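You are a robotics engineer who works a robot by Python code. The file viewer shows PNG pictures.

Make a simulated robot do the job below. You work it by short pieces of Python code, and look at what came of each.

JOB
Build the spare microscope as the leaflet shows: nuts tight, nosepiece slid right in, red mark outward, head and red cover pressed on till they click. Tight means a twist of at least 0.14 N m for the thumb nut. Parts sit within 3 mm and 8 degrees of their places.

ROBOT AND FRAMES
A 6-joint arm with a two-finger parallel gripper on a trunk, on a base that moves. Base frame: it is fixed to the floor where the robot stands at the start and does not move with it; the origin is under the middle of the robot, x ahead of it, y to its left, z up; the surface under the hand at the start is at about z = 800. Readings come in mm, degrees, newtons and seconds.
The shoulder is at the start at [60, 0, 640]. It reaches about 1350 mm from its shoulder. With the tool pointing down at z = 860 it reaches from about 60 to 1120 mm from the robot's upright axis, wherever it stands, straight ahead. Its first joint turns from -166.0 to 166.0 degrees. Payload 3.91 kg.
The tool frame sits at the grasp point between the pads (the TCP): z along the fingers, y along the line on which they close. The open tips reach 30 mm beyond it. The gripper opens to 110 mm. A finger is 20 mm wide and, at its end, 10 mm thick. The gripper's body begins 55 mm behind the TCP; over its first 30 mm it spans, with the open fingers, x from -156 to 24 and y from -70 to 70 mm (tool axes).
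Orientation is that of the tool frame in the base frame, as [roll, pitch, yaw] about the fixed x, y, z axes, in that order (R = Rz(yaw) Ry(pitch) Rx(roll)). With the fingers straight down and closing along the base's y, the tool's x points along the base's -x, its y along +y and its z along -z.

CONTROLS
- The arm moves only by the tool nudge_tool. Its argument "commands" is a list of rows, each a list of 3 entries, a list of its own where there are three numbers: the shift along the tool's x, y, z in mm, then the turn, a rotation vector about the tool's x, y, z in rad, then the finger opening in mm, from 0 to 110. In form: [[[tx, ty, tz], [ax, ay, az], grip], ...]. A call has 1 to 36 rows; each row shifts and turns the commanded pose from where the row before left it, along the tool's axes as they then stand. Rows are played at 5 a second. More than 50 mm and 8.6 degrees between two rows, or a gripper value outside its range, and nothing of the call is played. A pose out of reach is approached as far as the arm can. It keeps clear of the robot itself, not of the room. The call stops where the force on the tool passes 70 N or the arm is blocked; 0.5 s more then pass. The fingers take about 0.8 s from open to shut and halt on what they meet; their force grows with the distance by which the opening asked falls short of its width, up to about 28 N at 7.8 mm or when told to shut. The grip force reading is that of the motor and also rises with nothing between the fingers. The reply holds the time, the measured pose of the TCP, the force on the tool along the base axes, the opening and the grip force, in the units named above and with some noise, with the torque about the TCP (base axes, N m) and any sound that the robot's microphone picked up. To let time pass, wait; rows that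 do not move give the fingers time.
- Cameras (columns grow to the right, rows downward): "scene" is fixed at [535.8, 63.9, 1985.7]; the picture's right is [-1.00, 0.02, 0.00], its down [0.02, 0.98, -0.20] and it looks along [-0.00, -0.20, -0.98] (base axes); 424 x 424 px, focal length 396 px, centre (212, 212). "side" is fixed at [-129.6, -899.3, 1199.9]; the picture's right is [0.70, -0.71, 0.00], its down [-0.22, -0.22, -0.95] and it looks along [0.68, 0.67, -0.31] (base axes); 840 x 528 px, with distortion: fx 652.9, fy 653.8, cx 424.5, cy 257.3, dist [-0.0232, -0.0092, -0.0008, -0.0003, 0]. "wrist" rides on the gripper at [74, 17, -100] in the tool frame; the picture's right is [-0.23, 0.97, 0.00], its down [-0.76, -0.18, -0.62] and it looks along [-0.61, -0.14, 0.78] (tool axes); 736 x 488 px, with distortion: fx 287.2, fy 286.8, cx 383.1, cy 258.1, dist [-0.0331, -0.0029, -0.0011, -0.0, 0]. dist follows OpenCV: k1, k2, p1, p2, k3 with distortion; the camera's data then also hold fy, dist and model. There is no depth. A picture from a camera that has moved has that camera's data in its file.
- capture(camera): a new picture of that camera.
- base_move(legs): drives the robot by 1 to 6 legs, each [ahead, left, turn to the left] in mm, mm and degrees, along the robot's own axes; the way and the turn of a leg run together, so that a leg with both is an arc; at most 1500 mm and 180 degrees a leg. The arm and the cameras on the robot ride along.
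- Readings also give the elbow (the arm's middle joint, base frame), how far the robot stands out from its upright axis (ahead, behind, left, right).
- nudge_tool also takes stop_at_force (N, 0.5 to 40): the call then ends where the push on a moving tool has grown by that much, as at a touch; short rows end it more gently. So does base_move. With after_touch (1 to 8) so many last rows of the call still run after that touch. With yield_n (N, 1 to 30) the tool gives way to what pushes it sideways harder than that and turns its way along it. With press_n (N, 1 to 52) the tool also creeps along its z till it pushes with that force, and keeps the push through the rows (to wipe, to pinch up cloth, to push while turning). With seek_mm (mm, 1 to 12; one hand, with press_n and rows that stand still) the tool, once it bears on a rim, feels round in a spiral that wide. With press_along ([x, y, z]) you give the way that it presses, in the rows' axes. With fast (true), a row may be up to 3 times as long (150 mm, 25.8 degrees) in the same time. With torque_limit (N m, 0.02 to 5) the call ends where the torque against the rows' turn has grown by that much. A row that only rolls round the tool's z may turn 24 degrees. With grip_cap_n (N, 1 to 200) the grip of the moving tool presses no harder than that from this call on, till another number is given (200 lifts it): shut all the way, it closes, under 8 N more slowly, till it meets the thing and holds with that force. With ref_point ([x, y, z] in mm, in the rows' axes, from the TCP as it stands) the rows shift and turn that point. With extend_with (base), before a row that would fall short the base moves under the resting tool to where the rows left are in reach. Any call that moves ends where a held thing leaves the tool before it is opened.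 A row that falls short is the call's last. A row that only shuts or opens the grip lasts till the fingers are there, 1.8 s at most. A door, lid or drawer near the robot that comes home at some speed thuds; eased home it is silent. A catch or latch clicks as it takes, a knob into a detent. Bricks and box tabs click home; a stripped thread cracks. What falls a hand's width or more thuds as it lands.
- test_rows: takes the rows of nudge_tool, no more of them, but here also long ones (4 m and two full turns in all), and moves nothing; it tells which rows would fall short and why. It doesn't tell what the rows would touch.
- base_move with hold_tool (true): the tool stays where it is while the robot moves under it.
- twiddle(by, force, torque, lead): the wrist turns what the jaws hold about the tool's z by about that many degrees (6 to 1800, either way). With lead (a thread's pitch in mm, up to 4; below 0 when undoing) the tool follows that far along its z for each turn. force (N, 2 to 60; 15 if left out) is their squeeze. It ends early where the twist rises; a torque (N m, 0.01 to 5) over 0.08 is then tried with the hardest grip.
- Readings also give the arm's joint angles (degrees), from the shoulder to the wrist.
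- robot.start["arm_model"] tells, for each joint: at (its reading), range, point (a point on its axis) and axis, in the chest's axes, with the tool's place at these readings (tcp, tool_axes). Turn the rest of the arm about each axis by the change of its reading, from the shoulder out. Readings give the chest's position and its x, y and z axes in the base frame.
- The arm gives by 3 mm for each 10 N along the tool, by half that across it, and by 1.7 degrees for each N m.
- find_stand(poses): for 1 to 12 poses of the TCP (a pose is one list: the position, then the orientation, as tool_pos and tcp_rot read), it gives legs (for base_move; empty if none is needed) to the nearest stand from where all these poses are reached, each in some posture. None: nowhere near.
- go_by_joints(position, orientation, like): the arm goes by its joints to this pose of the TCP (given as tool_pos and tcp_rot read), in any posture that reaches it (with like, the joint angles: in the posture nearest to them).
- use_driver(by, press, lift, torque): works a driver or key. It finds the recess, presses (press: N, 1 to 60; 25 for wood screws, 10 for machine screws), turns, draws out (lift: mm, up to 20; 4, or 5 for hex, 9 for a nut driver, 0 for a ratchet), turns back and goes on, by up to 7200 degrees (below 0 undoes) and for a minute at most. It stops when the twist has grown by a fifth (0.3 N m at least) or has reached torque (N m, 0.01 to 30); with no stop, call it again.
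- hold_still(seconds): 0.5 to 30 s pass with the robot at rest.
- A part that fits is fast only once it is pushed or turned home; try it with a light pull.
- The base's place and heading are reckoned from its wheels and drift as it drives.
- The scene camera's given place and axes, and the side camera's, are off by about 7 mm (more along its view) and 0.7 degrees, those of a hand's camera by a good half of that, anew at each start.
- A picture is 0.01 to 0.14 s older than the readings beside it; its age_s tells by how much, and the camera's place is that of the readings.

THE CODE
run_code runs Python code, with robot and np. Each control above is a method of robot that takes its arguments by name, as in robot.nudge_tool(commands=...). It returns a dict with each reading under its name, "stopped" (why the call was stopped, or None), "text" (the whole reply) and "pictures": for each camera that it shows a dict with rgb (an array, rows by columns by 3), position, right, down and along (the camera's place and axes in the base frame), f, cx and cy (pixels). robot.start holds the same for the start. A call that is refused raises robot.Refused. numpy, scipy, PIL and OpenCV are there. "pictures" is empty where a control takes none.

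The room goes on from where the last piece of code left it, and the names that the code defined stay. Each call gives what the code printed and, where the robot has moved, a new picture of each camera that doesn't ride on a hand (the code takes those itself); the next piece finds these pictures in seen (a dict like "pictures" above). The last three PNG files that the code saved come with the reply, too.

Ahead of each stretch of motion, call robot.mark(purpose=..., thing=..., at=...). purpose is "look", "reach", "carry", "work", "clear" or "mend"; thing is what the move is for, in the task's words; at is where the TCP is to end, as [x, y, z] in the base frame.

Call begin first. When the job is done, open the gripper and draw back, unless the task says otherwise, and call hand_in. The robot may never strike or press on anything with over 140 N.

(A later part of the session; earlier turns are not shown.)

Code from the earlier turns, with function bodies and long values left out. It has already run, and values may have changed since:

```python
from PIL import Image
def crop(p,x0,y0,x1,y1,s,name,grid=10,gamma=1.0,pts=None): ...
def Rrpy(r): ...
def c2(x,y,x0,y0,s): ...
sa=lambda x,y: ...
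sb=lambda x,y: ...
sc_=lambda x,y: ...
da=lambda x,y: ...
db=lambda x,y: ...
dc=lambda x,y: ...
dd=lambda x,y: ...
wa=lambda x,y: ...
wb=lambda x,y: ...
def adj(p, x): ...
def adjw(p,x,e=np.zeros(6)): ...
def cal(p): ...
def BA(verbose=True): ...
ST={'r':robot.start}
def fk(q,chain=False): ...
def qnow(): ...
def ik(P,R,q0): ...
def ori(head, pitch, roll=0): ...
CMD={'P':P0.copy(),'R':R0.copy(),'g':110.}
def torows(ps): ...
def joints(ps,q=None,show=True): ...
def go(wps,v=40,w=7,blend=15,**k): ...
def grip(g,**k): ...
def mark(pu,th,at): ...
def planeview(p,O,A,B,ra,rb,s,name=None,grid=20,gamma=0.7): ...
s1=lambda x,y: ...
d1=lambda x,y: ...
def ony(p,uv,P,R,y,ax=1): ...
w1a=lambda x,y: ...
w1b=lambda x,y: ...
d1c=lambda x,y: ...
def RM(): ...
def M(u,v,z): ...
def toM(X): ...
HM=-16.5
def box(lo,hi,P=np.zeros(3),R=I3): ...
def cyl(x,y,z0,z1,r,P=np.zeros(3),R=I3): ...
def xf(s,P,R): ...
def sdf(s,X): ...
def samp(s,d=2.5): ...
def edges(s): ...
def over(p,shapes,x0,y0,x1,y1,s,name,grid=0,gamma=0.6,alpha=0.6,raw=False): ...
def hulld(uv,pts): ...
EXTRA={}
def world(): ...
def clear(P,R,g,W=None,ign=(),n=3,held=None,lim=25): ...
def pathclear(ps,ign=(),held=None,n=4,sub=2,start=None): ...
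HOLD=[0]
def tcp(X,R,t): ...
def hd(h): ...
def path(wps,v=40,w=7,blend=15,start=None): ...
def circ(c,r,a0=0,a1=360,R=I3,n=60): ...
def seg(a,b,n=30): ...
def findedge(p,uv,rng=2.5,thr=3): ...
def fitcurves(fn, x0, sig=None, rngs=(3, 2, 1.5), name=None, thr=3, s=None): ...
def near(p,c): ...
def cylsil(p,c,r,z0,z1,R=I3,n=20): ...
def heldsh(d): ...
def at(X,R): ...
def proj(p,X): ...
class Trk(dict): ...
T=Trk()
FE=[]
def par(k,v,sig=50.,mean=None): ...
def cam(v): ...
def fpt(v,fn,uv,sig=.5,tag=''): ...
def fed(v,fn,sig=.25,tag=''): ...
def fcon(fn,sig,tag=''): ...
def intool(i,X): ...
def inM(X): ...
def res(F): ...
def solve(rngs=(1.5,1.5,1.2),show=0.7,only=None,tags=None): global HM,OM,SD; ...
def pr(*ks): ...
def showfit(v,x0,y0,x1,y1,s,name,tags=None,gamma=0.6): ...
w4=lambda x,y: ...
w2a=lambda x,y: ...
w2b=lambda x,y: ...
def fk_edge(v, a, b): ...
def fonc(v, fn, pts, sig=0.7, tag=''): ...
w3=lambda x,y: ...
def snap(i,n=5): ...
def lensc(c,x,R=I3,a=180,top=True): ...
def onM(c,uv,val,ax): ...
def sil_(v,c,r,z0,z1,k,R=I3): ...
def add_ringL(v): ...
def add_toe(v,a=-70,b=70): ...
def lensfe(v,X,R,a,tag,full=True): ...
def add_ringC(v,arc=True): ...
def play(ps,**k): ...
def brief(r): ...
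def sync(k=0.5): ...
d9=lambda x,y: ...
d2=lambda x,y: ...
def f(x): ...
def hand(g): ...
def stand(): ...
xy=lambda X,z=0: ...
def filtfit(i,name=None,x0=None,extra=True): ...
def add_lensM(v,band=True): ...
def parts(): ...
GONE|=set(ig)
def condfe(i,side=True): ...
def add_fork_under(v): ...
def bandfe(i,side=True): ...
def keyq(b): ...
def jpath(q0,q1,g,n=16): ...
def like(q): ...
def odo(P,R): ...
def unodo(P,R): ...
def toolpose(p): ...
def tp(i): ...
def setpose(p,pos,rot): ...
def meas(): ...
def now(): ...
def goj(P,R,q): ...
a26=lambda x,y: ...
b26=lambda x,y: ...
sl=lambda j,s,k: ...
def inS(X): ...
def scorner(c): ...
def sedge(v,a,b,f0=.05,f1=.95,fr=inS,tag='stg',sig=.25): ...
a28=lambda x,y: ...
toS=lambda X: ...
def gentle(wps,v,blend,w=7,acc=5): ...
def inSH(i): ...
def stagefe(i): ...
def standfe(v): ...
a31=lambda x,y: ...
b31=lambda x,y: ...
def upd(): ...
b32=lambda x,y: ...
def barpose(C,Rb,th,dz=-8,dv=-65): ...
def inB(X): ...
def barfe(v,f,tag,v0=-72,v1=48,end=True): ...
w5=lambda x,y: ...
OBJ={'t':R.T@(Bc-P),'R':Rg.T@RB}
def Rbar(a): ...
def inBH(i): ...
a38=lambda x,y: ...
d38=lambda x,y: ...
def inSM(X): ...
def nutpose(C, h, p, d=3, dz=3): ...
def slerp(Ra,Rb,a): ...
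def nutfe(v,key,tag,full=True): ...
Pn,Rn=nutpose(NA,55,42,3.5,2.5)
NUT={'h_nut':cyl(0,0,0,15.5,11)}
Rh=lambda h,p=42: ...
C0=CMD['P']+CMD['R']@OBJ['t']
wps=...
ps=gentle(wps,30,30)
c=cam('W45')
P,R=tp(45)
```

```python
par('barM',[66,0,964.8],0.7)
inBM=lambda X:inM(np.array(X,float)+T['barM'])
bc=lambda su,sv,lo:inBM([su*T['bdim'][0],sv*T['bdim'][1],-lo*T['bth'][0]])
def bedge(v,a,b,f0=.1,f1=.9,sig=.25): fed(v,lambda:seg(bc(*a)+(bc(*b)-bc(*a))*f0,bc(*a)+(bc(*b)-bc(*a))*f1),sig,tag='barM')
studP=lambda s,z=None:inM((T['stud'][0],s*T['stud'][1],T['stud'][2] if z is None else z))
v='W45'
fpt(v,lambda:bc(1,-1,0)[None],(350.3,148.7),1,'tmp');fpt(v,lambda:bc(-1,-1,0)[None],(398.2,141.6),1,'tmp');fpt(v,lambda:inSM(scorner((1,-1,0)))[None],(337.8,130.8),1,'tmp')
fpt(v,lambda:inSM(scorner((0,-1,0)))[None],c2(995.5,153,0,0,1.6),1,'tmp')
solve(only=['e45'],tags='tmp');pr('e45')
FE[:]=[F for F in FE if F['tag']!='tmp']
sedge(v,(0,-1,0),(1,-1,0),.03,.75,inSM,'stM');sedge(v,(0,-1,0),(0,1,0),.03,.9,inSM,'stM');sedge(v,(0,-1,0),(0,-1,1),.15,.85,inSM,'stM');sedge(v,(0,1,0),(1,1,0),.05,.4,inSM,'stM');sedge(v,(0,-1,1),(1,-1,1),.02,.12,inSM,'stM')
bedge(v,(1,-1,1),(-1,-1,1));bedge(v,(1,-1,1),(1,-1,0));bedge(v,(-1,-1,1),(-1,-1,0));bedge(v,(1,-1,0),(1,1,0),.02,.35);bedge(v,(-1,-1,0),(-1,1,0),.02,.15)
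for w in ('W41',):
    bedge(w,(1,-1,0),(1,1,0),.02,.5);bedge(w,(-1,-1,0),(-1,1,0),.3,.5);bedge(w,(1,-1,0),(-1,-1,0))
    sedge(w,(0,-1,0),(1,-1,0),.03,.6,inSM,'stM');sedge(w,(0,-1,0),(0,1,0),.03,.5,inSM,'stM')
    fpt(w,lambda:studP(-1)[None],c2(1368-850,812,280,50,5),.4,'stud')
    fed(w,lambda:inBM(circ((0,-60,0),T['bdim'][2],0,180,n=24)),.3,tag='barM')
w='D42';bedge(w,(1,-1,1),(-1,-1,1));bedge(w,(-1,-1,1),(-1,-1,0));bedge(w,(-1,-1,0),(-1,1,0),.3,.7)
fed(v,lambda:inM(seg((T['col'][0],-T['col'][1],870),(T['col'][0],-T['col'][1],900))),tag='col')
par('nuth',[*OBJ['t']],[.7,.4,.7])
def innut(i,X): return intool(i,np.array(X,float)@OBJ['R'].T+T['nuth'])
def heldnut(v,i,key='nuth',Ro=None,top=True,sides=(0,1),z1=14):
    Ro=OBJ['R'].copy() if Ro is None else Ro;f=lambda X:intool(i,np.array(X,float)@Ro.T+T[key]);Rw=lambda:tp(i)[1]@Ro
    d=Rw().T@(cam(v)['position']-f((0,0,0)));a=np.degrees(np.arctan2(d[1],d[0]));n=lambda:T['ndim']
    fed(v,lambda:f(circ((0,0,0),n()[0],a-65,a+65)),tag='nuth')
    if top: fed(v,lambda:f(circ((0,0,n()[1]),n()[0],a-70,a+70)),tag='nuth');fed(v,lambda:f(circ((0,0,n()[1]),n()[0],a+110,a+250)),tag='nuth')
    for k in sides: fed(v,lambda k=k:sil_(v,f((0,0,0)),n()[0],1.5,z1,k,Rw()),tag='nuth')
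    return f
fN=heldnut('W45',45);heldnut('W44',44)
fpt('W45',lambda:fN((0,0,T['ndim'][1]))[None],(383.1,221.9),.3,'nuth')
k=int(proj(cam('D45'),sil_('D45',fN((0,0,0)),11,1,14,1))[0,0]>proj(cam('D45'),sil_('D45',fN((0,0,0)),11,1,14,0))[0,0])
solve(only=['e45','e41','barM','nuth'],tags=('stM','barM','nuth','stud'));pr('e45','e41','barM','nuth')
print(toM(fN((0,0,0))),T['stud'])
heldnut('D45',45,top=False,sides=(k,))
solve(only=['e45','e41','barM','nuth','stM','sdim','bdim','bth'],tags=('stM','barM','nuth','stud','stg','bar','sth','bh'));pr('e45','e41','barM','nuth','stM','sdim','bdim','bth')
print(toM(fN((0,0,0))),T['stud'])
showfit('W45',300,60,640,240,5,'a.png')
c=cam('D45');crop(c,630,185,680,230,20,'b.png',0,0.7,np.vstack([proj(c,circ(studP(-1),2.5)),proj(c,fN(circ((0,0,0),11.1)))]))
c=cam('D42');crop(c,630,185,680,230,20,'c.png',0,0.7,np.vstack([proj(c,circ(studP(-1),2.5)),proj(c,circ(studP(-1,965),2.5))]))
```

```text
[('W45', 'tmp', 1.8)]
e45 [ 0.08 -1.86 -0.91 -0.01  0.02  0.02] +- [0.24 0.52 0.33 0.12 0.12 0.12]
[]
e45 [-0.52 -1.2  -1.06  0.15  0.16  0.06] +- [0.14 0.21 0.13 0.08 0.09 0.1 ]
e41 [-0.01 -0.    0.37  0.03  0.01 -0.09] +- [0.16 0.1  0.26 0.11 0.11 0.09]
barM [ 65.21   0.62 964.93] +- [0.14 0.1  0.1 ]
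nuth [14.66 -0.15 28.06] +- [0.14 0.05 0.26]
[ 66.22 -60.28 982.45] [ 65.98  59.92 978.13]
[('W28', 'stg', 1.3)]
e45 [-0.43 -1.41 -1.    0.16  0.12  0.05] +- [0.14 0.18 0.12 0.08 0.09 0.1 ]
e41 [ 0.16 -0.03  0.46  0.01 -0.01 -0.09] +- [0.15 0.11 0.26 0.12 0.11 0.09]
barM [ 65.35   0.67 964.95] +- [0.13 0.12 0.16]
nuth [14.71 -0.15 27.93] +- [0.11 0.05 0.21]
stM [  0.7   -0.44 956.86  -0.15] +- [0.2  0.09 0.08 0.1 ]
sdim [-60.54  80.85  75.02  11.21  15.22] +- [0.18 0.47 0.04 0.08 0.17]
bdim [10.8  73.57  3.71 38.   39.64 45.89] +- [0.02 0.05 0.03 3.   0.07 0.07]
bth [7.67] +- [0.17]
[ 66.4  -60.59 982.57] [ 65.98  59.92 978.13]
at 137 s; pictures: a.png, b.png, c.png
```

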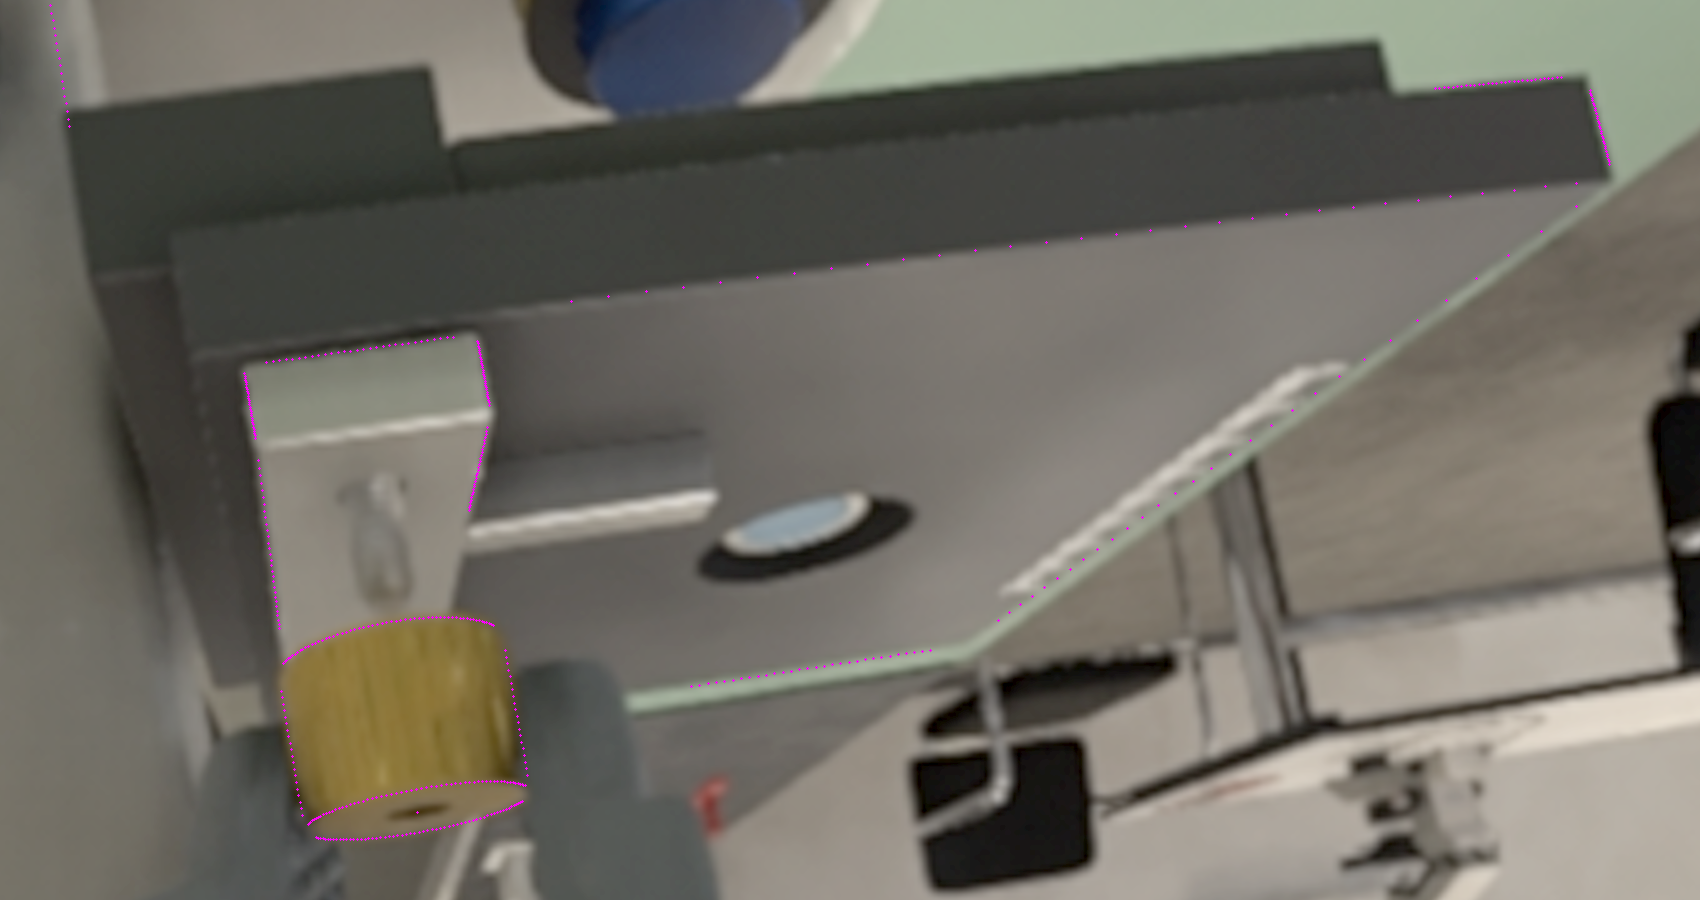

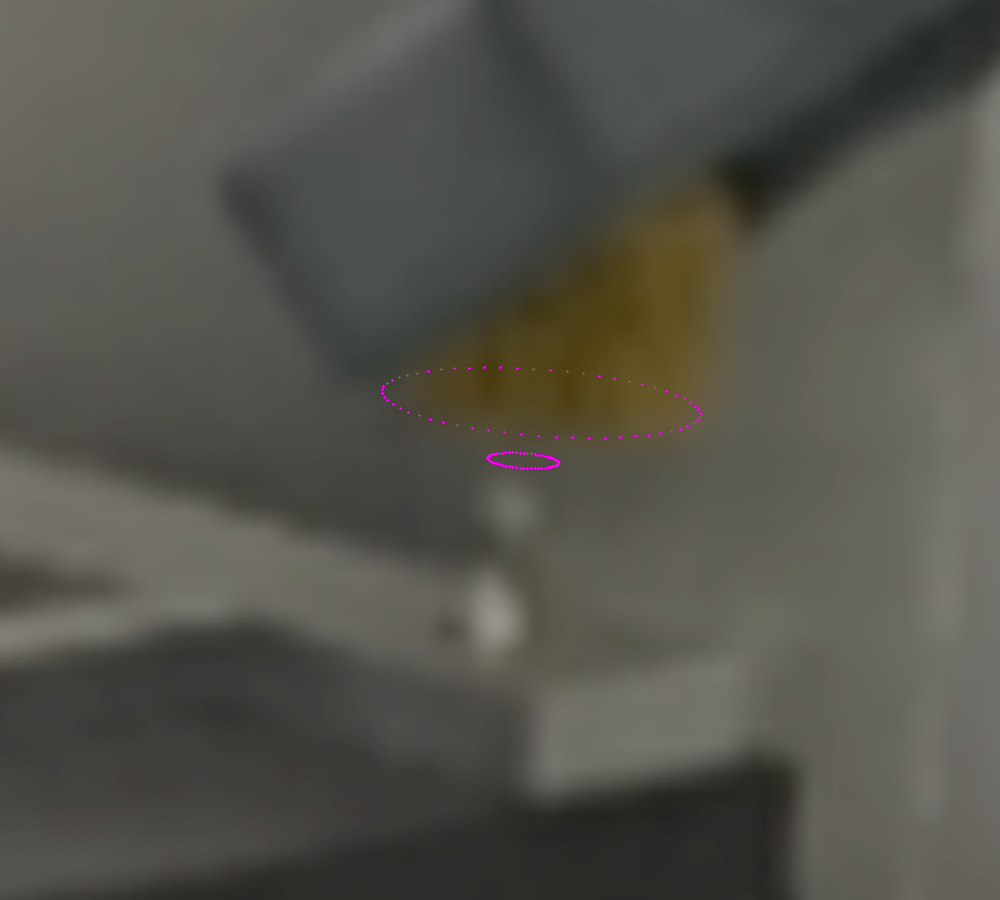

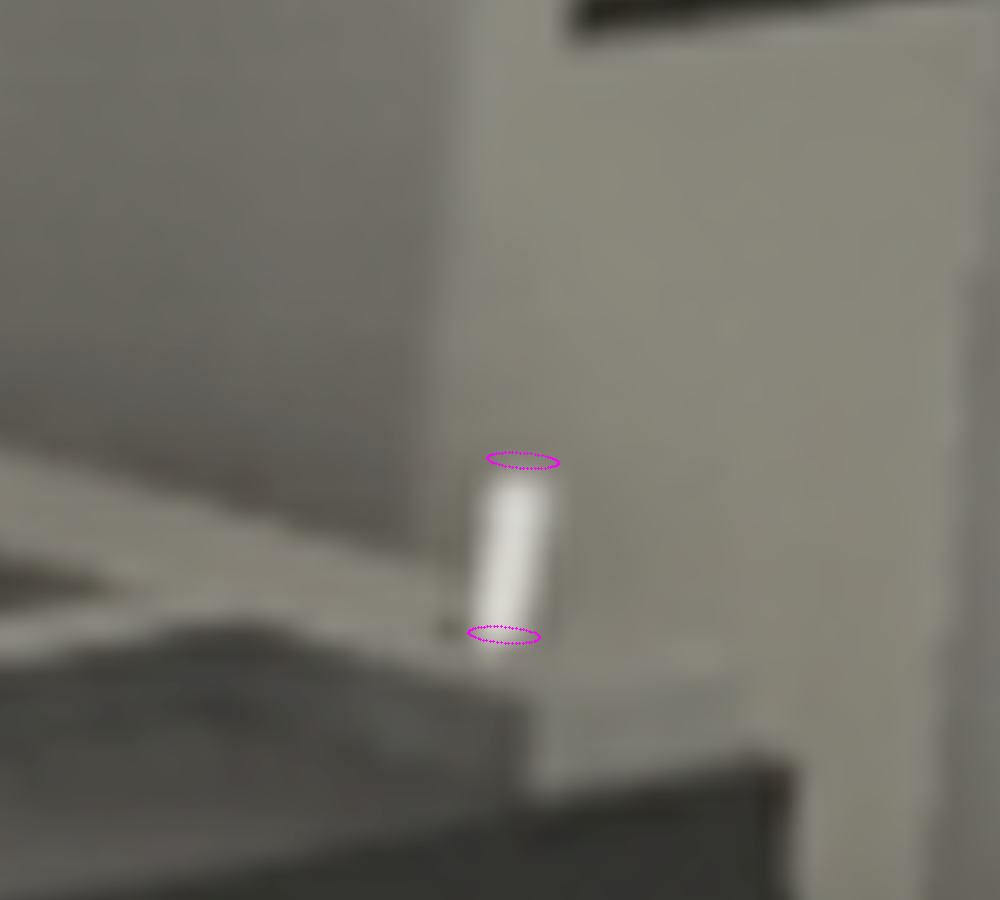

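```python
c=cam('W45');print(proj(c,studP(-1,975)))
CMD['P'],CMD['R']=tp(45);OBJ['t']=T['nuth'].copy();Rc=CMD['R']
r=go([(at(studP(-1,980),Rc),Rc,0),(at(studP(-1,964),Rc),Rc,0)],v=2.5,blend=1,stop_at_force=3)
print(toM(meas()[0]+meas()[1]@OBJ['t']))
snap(46)
Image.fromarray(np.hstack([crop(W45,320,130,440,260,7,None,10,0.7),crop(W46,320,130,440,260,7,None,10,0.7)])).save('a.png')
crop(D46,630,185,680,230,20,'b.png',0,0.7)
```

```text
[[375.92 176.81]]
t 138.9 pos [775.8, -485.2, 1005.4] rot [-179.8, 48.1, -94.0] F [-0.2, 0.8, 0.5] M [0.02, 0.02, 0.03] open 21.1 gf 16.0
    ["stopped in row 6: the force on the tool changed by as much as was asked; the commanded pose now lies on the row's line, as far along as the tool got"]
    err [-0.98  1.28 12.23] [-0.16 -0.07 -0.16]
[ 64.77 -59.02 976.2 ]
at 139 s; pictures: scene, side, a.png, b.png
```

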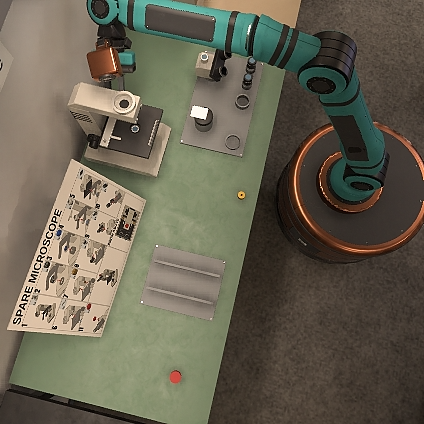

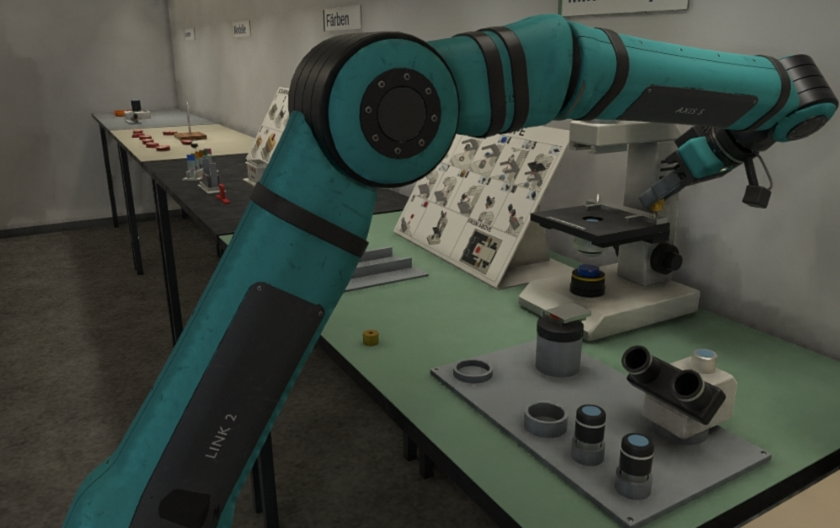

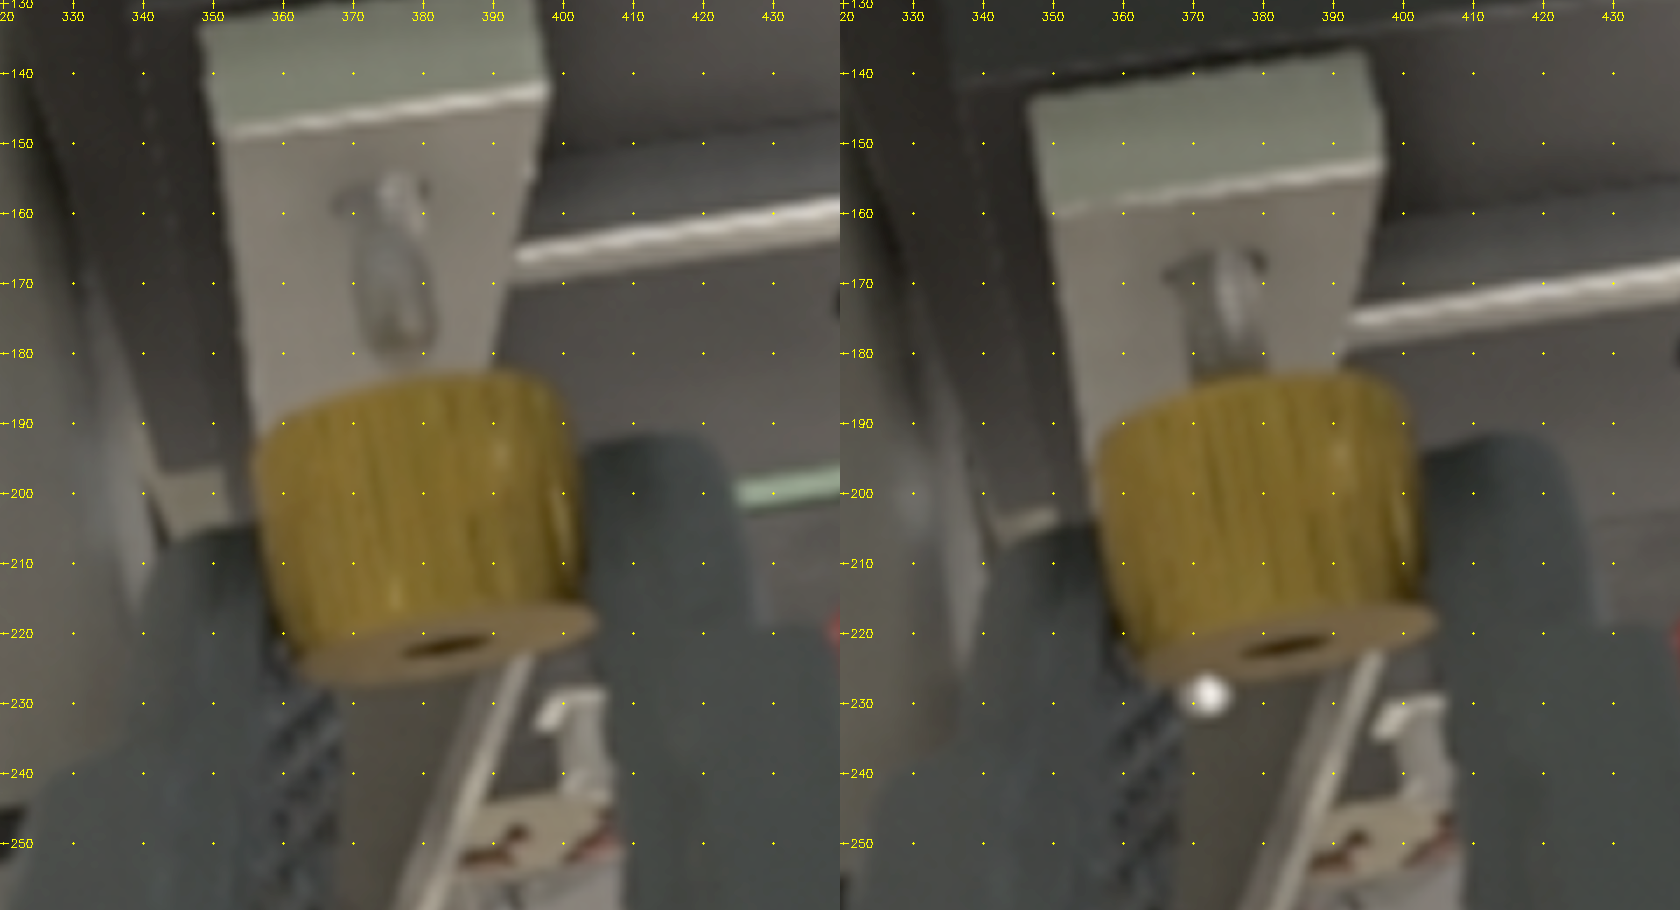

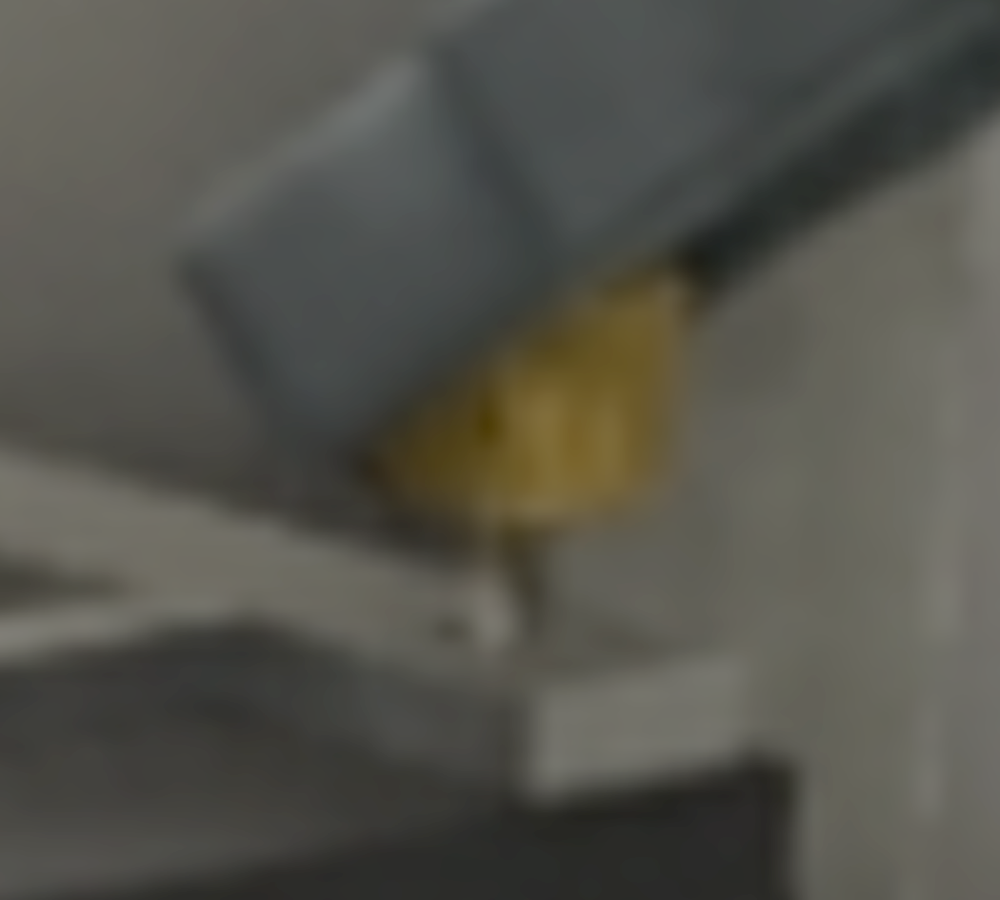

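```python
def rightfe(v):
    sedge(v,(0,-1,0),(1,-1,0),.03,.75,inSM,'stM');sedge(v,(0,-1,0),(0,1,0),.03,.9,inSM,'stM');sedge(v,(0,-1,0),(0,-1,1),.15,.85,inSM,'stM');sedge(v,(0,-1,1),(1,-1,1),.02,.12,inSM,'stM')
    bedge(v,(1,-1,1),(-1,-1,1));bedge(v,(1,-1,1),(1,-1,0));bedge(v,(-1,-1,1),(-1,-1,0));bedge(v,(1,-1,0),(1,1,0),.02,.3);bedge(v,(-1,-1,0),(-1,1,0),.02,.15)
def seed(i,pts):
    for fn,uv in pts: fpt(f'W{i}',lambda fn=fn:fn()[None],uv,1,'tmp')
    solve(only=[f'e{i}'],tags='tmp',show=0);FE[:]=[F for F in FE if F['tag']!='tmp']
def solvev(i,extra=()):
    keep=list(FE);FE[:]=[F for F in FE if F['v'] in(f'W{i}',f'D{i}',f'S{i}')]
    try: solve(only=[f'e{i}',*extra]);pr(f'e{i}',*extra)
    finally: FE[:]=keep
tp(46);seed(46,[(lambda:bc(1,-1,1),(346.6,143.5)),(lambda:bc(-1,-1,1),(394.8,136.3))])
rightfe('W46');fN=heldnut('W46',46);solvev(46)
print(toM(fN((0,0,0))));heldnut('D46',46,top=False,sides=(k,));solvev(46);print(toM(fN((0,0,0))))
c=cam('W46');crop(c,340,150,420,230,14,'a.png',0,0.7,np.vstack([proj(c,sil_('W46',studP(-1),2.5,-13,0,k)) for k in(0,1)]+[proj(c,fN(circ((0,0,0),3.1)))]))
print(toM(CMD['P']+CMD['R']@OBJ['t']))
```

```text
[]
e46 [ 0.08 -0.22 -0.13  0.06  0.08  0.13] +- [0.06 0.16 0.09 0.1  0.08 0.1 ]
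[ 64.91 -58.74 976.67]
[]
e46 [ 0.06 -0.28 -0.12  0.07  0.07  0.11] +- [0.06 0.13 0.08 0.1  0.07 0.09]
[ 64.91 -58.8  976.69]
[ 65.98 -59.92 975.51]
at 139 s; pictures: a.png
```

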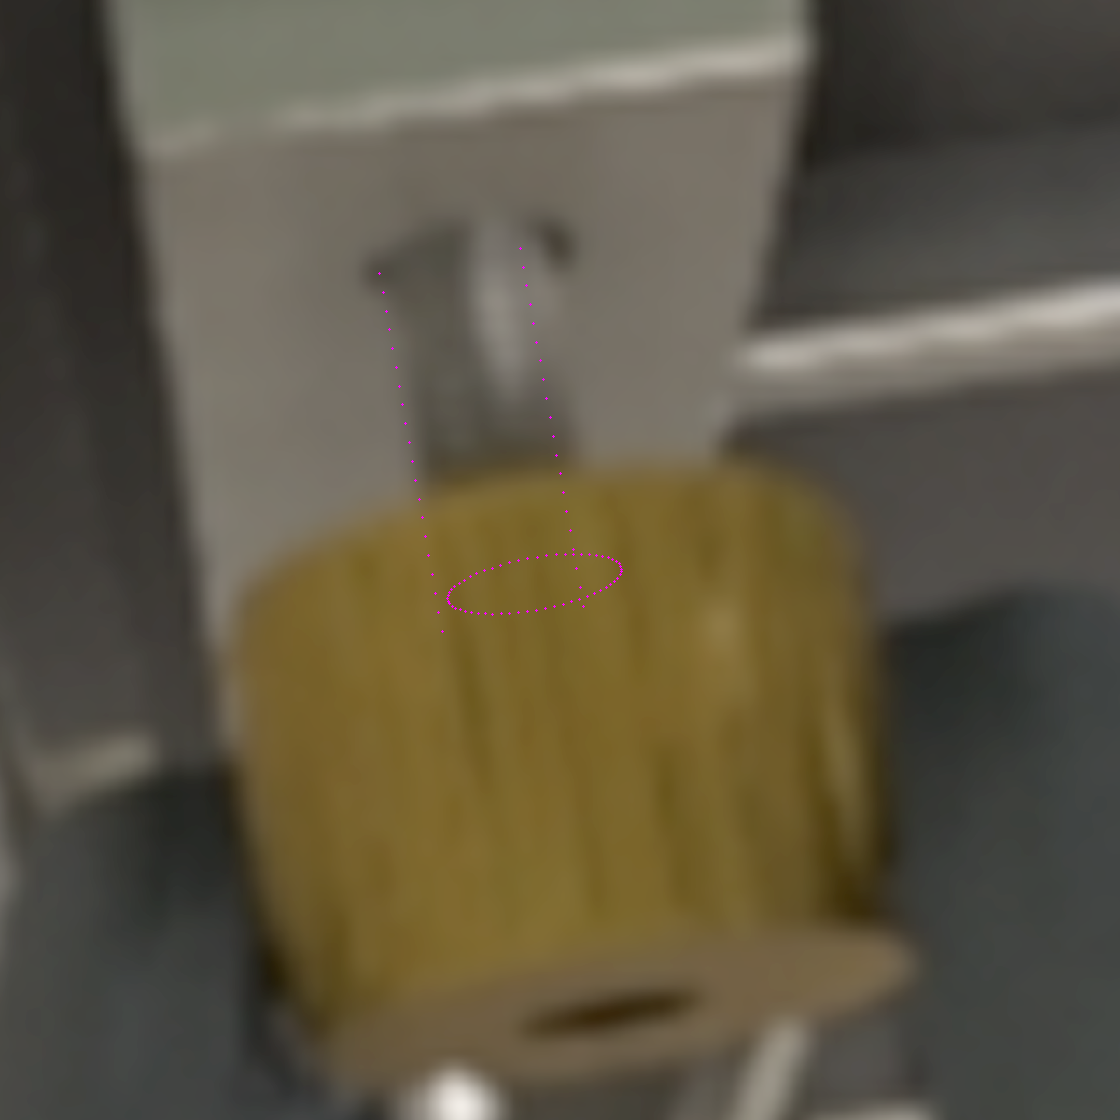

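```python
CMD['P'],CMD['R']=tp(46);Rc=CMD['R']
r=go([(at(M(65.75,-59.9,976.8),Rc),Rc,0),(at(M(65.75,-59.9,964),Rc),Rc,0)],v=1.6,blend=0.3,stop_at_force=4)
print(toM(meas()[0]+meas()[1]@OBJ['t']))
snap(47)
Image.fromarray(np.hstack([crop(W46,320,130,440,260,7,None,10,0.7),crop(W47,320,130,440,260,7,None,10,0.7)])).save('a.png')
crop(D47,630,185,680,230,20,'b.png',0,0.7)
```

```text
t 141.3 pos [775.0, -485.6, 998.4] rot [-179.8, 48.1, -94.0] F [-0.5, 0.1, -0.4] M [0.0, 0.0, 0.04] open 21.1 gf 16.2
    ["stopped in row 9: the force on the tool changed by as much as was asked; the commanded pose now lies on the row's line, as far along as the tool got"]
    err [-1.6   0.76  5.21] [-0.07 -0.12 -0.16]
[ 64.1  -59.63 969.2 ]
at 141 s; pictures: scene, side, a.png, b.png
```

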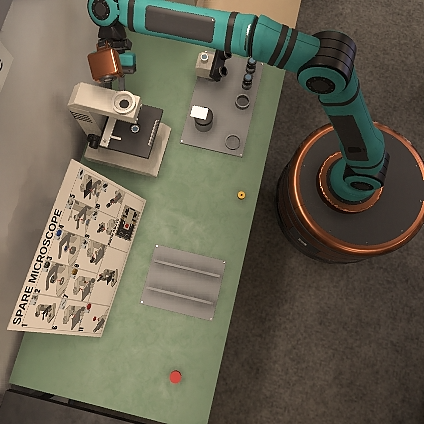

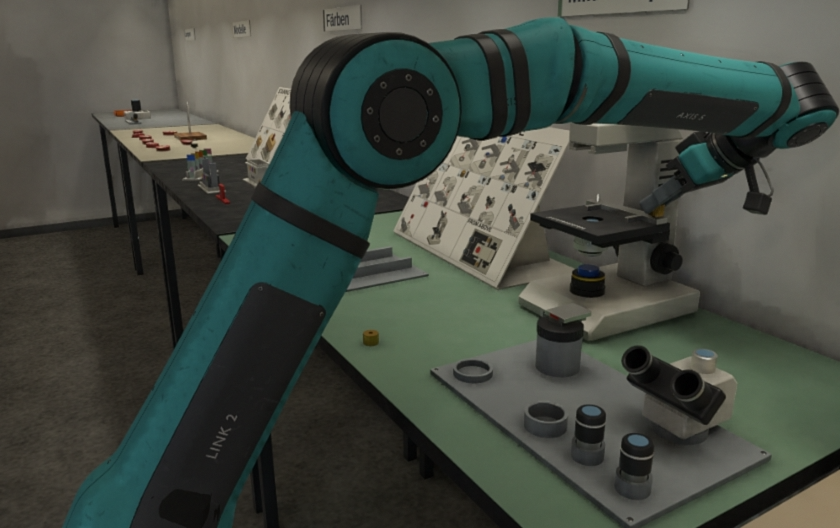

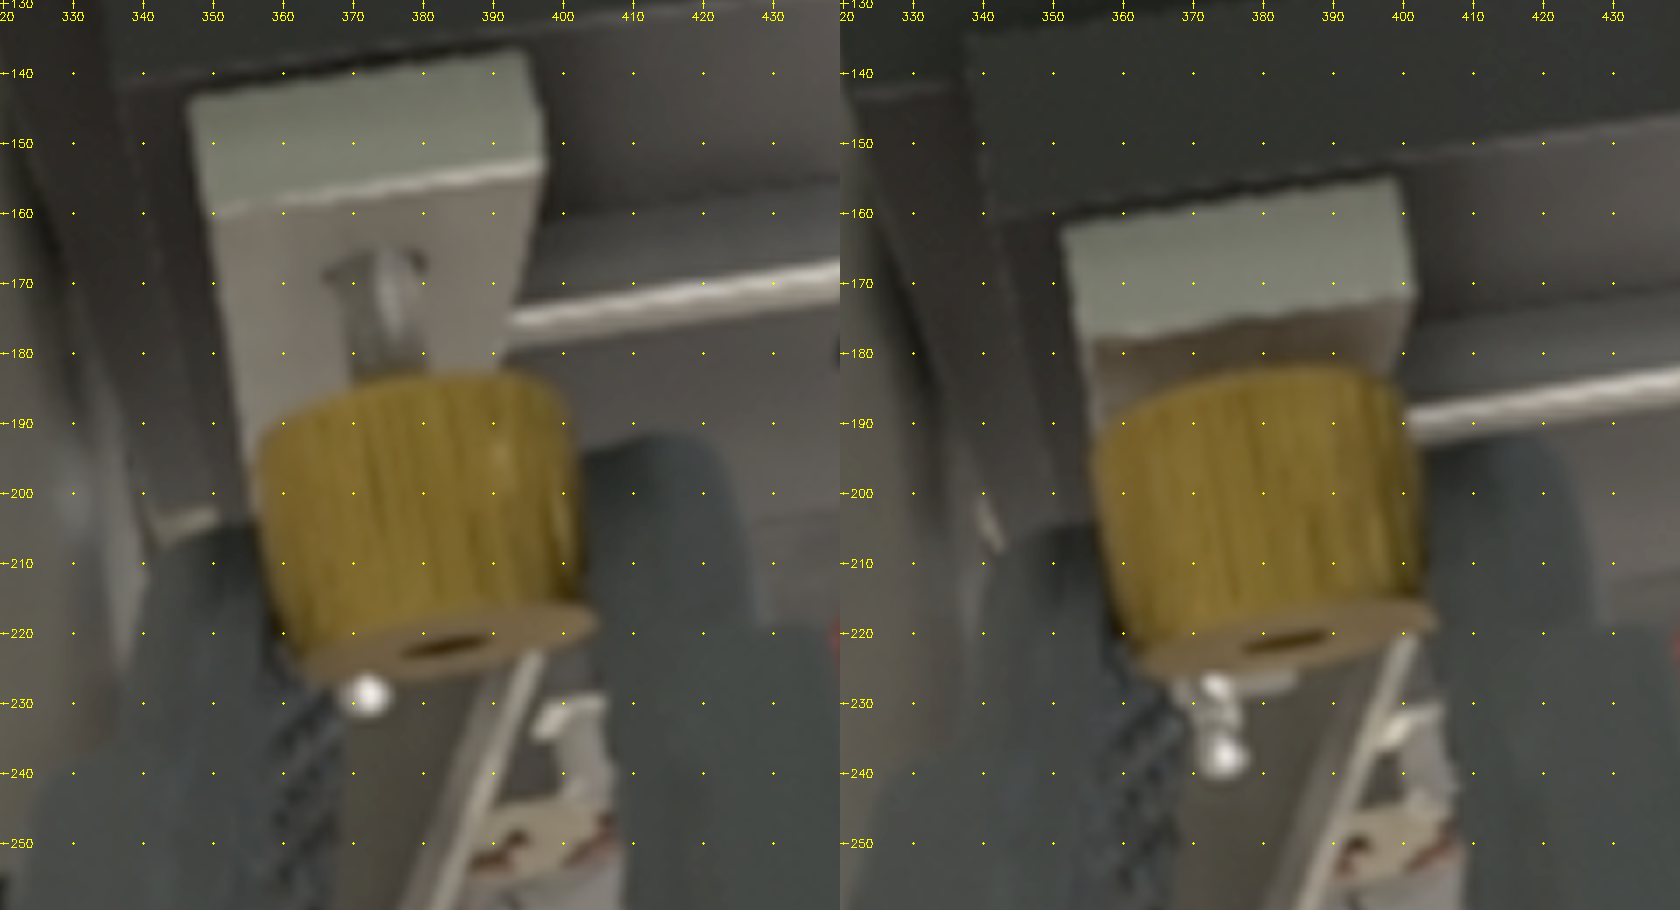

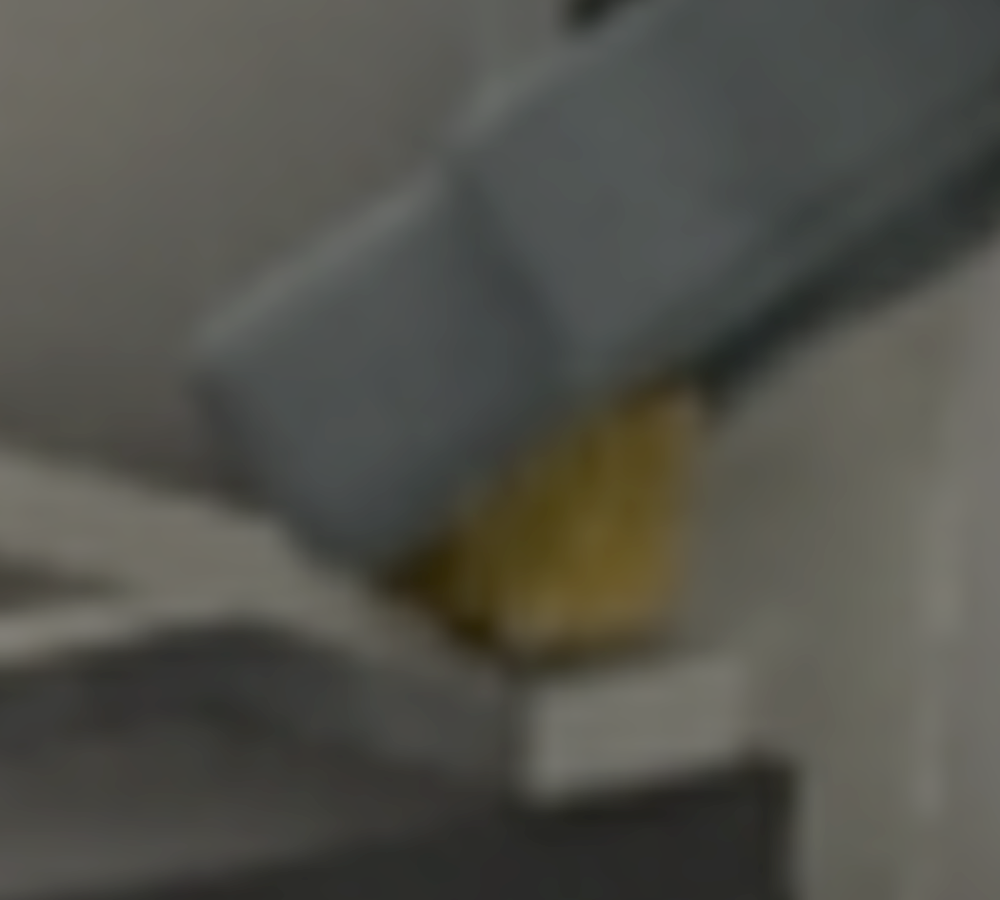

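```python
tp(47);seed(47,[(lambda:bc(1,-1,1),(351.3,161.8)),(lambda:bc(-1,-1,1),(399.3,154.8))])
rightfe('W47');solvev(47)
par('nuth47',T['nuth'],[.7,.3,.7]);fN=heldnut('W47',47,'nuth47');solvev(47,['nuth47'])
print(toM(fN((0,0,0))),T['barM'])
print(toM(CMD['P']+CMD['R']@OBJ['t']))
print(r['text'])
```

```text
[]
e47 [ 0.92 -0.94 -0.67  0.06  0.13  0.15] +- [0.06 0.16 0.08 0.09 0.08 0.1 ]
[]
e47 [ 0.91 -0.99 -0.65  0.07  0.13  0.15] +- [0.06 0.16 0.08 0.09 0.08 0.1 ]
nuth47 [14.89 -0.12 28.17] +- [0.19 0.07 0.35]
[ 65.53 -60.06 968.26] [ 65.35   0.67 964.95]
[ 65.75 -59.9  969.71]
t: 141.3
tool_pos: [775.0, -485.6, 998.4]
tcp_rot: [-179.8, 48.1, -94.0]
ft_force: [-0.5, 0.1, -0.4]
moment: [0.0, 0.0, 0.04]
opening: 21.1
gripper_force: 16.2
joint angles: [17.9, 25.8, 0.0, 70.5, 46.7, 95.9, -104.4]
elbow: [239.5, -465.9, 1154.0]
joints allow a turn about the tool's z of: [270.0, -60.0]
robot x, y, heading: [-105.3, -373.1, 0.1]
stands out: [938.0, 304.0, 305.0, 335.0]
chest position: [-43.5, -375.9, 639.3]
chest axes: [[1.0, -0.0026, -0.005], [0.0026, 1.0, 0.0012], [0.005, -0.0012, 1.0]]
stopped in row 9: the force on the tool changed by as much as was asked; the commanded pose now lies on the row's line, as far along as the tool got
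at 141 s; pictures: none, as the robot has not moved
```

```python
def headM(R): return (np.degrees(np.arctan2(R[1,2],R[0,2]))-HM+180)%360-180
def ramp(total,step):
    n=int(np.ceil(abs(total)/step))+1;w=np.ones(n);w[0]=w[-1]=0.5;return total*w/w.sum()
def orbit(dh,step=5,g=0,lead=0,tail=0,**k):
    R=CMD['R'];up=R.T@np.array([0,0,1.]);t=OBJ['t']+up*10
    rows=[[(up*lead*a/360).round(4).tolist(),(up*np.radians(a)).round(7).tolist(),g] for a in ramp(dh,step)]+[[[0,0,0],[0,0,0],g]]*tail
    P0,R0=meas();off=P0-CMD['P'];Roff=R0@R.T
    r=robot.nudge_tool(commands=rows,ref_point=t.round(3).tolist(),**k);ST['r']=r;P,R1=meas()
    CMD['P'],CMD['R'],CMD['g']=P-off,Roff.T@R1,g
    brief(r);print('heading',round(headM(R1),1),'pitch',round(np.degrees(np.arcsin(-R1[2,2])),1),'roll',round(np.degrees(np.arcsin(R1[2,1])),1),'nut',toM(CMD['P']+CMD['R']@OBJ['t']),'Tz',round(twist(r),3));return r
def twist(r):
    R=Rrpy(r['tcp_rot']);arm=R@OBJ['t']/1000;return (np.array(r['moment'])-np.cross(arm,r['ft_force']))[2]
CMD['P'],CMD['R']=tp(47);OBJ['t']=T['nuth47'].copy()
mark('work','thumb nut',at(M(65.7,-60,968),Rh(33)))
r=orbit(-68,5,press_n=3,press_along=(CMD['R'].T@[0,0,-1.]).round(4).tolist(),yield_n=4)
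print(r['text'])
snap(48)
crop(W48,0,0,736,488,1.6,'a.png',0,0.7)
Image.fromarray(np.hstack([crop(W47,320,130,440,260,7,None,10,0.7),crop(W48,320,130,440,260,7,None,10,0.7)])).save('b.png')
```

```text
t 144.8 pos [767.4, -479.6, 997.5] rot [-179.8, 48.5, -161.9] F [1.4, 1.8, 3.4] M [0.0, -0.04, 0.06] open 20.8 gf 16.2
heading 33.6 pitch 41.5 roll -0.1 nut [ 68.09 -61.06 967.41] Tz 0.045
t: 144.8
tool_pos: [767.4, -479.6, 997.5]
tcp_rot: [-179.8, 48.5, -161.9]
ft_force: [1.4, 1.8, 3.4]
moment: [0.0, -0.04, 0.06]
opening: 20.8
gripper_force: 16.2
joint angles: [12.7, 8.9, 0.0, 94.5, 37.9, 38.6, -52.9]
elbow: [87.1, -406.4, 1218.2]
joints allow a turn about the tool's z of: [220.0, -120.0]
robot x, y, heading: [-105.3, -373.2, -0.0]
stands out: [934.0, 305.0, 305.0, 305.0]
chest position: [-43.9, -374.7, 639.0]
chest axes: [[1.0, -0.0027, -0.0035], [0.0027, 1.0, 0.0004], [0.0035, -0.0004, 1.0]]
at 145 s; pictures: scene, side, a.png, b.png
```

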